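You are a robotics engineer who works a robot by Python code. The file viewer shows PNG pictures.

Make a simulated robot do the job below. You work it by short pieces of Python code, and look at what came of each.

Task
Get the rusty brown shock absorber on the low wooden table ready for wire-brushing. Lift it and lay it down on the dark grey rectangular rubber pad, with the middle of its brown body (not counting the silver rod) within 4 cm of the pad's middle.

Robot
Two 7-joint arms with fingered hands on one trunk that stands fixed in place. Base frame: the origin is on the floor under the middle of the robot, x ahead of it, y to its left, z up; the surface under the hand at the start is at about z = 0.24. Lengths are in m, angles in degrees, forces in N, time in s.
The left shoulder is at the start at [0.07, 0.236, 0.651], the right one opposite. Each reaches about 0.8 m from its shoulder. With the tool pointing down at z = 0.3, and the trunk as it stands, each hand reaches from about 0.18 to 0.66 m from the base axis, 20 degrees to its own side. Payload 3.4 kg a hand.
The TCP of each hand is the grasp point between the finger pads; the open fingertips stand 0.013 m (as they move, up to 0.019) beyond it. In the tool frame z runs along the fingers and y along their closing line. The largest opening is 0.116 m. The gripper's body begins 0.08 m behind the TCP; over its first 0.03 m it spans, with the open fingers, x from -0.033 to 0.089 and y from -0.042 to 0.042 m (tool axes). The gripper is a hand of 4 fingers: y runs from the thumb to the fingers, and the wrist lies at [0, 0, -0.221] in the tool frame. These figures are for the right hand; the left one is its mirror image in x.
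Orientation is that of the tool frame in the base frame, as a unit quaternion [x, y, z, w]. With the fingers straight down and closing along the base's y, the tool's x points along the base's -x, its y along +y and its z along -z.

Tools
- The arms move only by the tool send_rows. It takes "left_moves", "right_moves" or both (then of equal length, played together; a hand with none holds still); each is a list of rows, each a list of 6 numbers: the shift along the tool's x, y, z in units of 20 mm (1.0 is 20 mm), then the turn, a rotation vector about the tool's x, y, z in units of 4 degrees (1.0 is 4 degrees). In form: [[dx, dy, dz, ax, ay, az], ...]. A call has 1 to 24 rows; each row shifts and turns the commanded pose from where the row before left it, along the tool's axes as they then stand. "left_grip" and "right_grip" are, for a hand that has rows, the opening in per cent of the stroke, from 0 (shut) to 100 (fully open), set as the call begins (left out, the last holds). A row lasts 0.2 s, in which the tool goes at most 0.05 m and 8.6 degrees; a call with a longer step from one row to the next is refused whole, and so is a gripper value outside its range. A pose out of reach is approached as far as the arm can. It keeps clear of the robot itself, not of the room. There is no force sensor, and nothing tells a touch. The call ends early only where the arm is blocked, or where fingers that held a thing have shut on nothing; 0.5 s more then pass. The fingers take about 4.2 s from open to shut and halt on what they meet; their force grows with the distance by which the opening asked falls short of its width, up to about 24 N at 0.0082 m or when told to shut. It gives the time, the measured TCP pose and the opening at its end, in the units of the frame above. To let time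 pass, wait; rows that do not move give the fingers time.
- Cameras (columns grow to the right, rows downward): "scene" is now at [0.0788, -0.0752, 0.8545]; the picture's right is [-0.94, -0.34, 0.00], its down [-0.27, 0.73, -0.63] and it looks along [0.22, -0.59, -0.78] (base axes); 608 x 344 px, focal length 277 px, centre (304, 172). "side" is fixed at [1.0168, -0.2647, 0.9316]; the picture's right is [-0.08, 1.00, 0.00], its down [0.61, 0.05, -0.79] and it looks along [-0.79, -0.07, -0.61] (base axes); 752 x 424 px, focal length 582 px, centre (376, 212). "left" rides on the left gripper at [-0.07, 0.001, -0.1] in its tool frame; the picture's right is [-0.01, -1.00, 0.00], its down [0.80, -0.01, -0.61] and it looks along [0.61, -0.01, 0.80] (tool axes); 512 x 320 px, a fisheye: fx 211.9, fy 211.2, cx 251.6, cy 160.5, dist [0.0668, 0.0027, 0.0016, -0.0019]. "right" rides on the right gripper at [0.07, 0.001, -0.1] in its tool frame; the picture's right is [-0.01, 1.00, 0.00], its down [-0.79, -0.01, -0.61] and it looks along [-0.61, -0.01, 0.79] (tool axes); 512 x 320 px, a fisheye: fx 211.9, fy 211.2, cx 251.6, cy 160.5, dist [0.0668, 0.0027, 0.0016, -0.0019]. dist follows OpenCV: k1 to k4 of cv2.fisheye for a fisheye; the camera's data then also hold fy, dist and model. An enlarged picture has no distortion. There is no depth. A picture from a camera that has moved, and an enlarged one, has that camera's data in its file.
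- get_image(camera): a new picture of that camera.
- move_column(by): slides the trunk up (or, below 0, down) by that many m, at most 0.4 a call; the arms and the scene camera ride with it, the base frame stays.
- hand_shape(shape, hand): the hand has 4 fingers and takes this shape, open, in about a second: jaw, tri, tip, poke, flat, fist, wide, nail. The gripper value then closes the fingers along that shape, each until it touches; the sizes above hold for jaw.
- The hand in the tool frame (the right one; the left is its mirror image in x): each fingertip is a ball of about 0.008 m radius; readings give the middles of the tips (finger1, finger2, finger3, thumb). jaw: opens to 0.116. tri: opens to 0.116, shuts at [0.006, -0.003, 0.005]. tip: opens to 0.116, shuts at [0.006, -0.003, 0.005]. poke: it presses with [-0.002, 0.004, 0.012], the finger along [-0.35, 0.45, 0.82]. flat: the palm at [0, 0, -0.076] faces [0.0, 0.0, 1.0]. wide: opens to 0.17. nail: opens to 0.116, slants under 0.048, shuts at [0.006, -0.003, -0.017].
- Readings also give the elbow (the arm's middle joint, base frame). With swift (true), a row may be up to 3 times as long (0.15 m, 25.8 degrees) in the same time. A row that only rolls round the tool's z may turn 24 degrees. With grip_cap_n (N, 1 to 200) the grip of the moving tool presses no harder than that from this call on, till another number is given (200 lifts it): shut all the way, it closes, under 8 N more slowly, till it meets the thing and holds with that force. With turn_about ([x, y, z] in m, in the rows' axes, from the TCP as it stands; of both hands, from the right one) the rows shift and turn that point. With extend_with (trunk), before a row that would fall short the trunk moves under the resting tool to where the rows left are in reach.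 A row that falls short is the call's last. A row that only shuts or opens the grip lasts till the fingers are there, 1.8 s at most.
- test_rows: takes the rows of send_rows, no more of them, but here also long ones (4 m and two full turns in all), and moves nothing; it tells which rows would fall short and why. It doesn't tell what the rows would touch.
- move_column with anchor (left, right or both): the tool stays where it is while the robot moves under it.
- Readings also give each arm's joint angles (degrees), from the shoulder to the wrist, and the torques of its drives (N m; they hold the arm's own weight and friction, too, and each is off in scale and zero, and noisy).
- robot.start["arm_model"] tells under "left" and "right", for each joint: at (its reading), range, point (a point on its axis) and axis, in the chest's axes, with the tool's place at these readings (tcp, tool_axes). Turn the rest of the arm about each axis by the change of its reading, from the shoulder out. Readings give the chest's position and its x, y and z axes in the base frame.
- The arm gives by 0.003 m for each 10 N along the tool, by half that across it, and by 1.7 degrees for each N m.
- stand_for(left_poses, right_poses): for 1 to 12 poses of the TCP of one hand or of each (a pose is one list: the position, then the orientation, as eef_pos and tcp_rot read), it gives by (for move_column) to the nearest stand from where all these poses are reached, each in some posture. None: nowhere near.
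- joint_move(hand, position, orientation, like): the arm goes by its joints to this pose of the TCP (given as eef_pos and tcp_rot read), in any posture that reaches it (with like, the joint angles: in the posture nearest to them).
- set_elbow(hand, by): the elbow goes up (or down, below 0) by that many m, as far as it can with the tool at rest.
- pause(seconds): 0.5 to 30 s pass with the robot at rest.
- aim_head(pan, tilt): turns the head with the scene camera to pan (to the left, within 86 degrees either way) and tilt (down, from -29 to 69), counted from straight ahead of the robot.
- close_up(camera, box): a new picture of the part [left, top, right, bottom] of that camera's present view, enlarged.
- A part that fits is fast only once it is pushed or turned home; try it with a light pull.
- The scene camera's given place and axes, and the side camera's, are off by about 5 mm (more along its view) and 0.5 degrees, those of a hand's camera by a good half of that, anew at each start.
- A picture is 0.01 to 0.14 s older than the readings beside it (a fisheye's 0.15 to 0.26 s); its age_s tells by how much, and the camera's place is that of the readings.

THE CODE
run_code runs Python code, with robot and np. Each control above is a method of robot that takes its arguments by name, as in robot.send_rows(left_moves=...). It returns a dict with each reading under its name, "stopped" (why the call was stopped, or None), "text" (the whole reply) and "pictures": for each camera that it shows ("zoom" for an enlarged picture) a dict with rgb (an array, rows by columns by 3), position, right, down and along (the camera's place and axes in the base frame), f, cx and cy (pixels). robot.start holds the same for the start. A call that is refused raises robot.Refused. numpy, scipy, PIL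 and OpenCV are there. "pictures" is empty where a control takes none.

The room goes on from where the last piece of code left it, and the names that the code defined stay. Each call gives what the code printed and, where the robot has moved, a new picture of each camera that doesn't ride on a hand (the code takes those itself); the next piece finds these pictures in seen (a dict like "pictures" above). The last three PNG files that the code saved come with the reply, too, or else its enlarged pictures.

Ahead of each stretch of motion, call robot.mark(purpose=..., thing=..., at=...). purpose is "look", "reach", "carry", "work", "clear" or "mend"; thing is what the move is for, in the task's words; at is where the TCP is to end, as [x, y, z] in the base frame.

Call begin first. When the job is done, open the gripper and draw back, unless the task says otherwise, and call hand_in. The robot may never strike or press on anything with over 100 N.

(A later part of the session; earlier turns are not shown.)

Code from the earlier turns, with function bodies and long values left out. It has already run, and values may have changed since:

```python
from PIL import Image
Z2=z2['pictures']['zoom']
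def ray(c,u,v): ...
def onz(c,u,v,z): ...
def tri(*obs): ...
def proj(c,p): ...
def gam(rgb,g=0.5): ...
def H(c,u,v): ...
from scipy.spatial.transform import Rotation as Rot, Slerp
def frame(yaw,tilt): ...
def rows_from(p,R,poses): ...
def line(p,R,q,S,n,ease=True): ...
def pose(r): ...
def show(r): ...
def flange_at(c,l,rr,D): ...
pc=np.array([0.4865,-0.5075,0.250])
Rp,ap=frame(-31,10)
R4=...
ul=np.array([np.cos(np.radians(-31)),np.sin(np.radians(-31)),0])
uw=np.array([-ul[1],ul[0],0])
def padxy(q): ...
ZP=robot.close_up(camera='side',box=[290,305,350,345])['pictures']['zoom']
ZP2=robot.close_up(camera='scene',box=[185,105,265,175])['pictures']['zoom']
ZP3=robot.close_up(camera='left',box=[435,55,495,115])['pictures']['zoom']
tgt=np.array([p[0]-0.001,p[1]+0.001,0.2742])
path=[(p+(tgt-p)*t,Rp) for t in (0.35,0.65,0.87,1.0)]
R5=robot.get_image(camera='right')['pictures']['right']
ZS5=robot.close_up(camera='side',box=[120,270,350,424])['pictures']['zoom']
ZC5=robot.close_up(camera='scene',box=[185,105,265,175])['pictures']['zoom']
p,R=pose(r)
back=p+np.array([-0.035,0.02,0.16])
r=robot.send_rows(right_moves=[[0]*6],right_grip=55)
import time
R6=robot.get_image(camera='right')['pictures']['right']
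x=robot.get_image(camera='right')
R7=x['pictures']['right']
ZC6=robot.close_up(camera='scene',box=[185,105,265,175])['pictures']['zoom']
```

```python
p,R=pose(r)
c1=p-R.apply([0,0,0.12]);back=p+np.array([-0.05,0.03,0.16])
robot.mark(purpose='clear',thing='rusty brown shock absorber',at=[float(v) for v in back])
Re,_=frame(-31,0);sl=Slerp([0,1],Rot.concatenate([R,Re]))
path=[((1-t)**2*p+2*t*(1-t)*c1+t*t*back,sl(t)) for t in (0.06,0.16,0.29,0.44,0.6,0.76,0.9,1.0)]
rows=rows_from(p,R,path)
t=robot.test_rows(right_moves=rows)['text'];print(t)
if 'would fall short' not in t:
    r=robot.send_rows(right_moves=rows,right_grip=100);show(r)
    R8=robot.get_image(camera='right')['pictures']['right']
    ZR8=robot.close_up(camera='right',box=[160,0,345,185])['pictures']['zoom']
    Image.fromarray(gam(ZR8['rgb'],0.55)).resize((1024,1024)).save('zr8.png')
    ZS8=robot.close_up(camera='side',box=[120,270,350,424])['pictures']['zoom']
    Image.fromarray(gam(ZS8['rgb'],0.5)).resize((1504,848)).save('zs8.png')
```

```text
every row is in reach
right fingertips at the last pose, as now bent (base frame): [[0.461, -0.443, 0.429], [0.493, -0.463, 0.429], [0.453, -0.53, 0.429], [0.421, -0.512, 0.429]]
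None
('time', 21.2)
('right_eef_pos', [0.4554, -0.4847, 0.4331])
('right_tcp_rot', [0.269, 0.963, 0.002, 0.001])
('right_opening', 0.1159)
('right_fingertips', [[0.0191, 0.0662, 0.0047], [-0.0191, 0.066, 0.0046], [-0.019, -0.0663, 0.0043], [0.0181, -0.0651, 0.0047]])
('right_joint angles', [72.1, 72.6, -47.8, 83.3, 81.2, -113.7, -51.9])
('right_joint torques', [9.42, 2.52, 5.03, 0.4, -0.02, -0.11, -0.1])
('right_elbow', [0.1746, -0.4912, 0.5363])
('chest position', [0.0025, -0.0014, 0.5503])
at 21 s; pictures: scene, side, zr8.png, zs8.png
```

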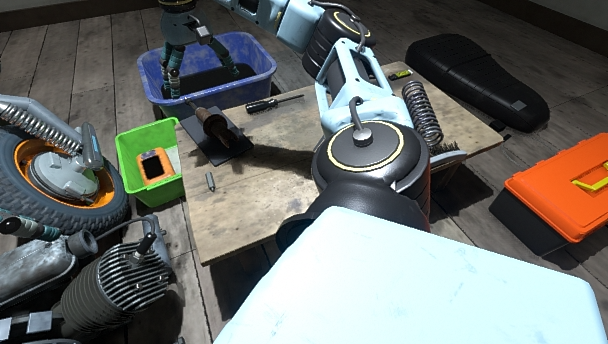

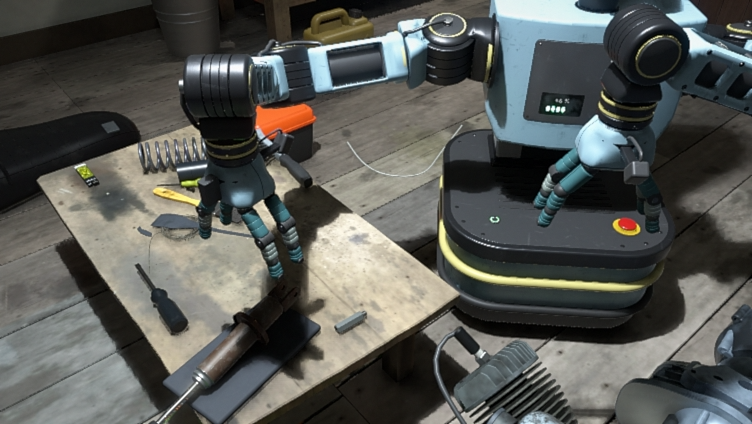

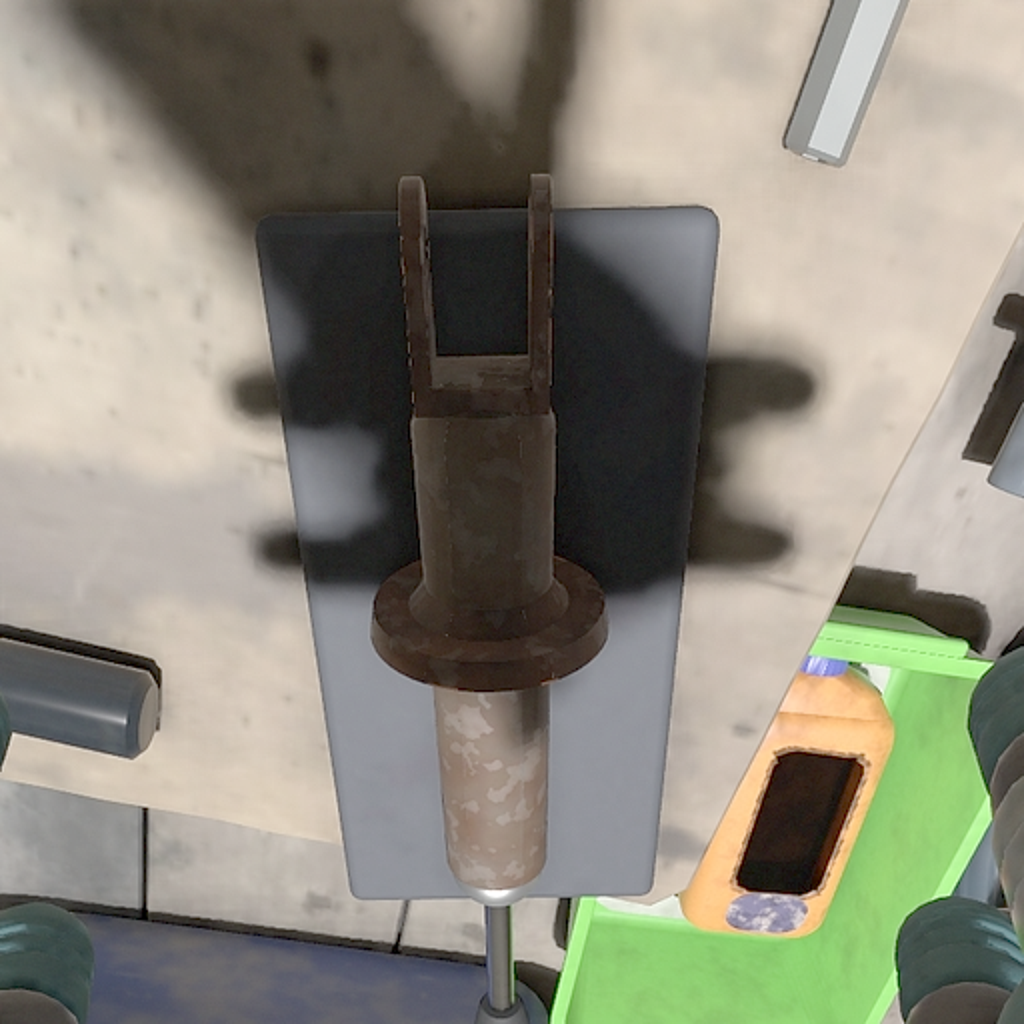

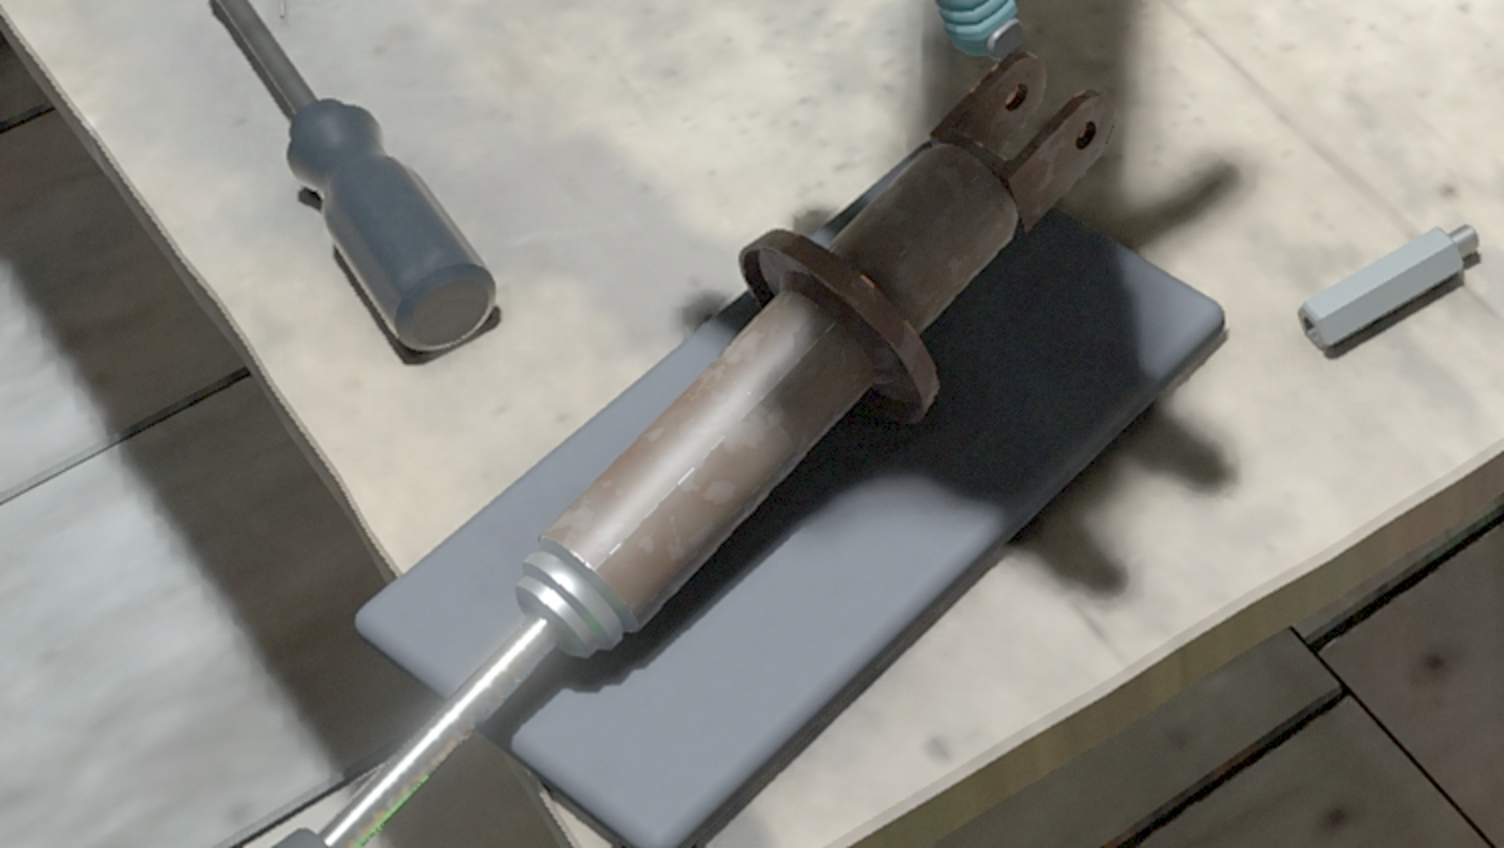

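```python
cs=[onz(*H(ZR8,u,v),0.249) for u,v in ((254,212),(721,205),(651,896),(351,899))];m=np.mean(cs,0)
ft=onz(*H(ZR8,476,177),0.298);fb=onz(*H(ZR8,483,415),0.292);cb=onz(*H(ZR8,496,857),0.267)
print(m,padxy(ft),padxy(fb),padxy(cb))
print('with fork',np.linalg.norm(((ft+cb)/2-m)[:2]),'tube only',np.linalg.norm(((fb+cb)/2-m)[:2]))
```

```text
[ 0.4899 -0.5095  0.249 ] [-0.1079 -0.0017  0.298 ] [-0.064  -0.0016  0.292 ] [ 0.0788 -0.0011  0.267 ]
with fork 0.018557623786177358 tube only 0.0036859680460450783
at 21 s; pictures: none, as the robot has not moved
```

Request:
hand_in()

```text
Handed in.
```

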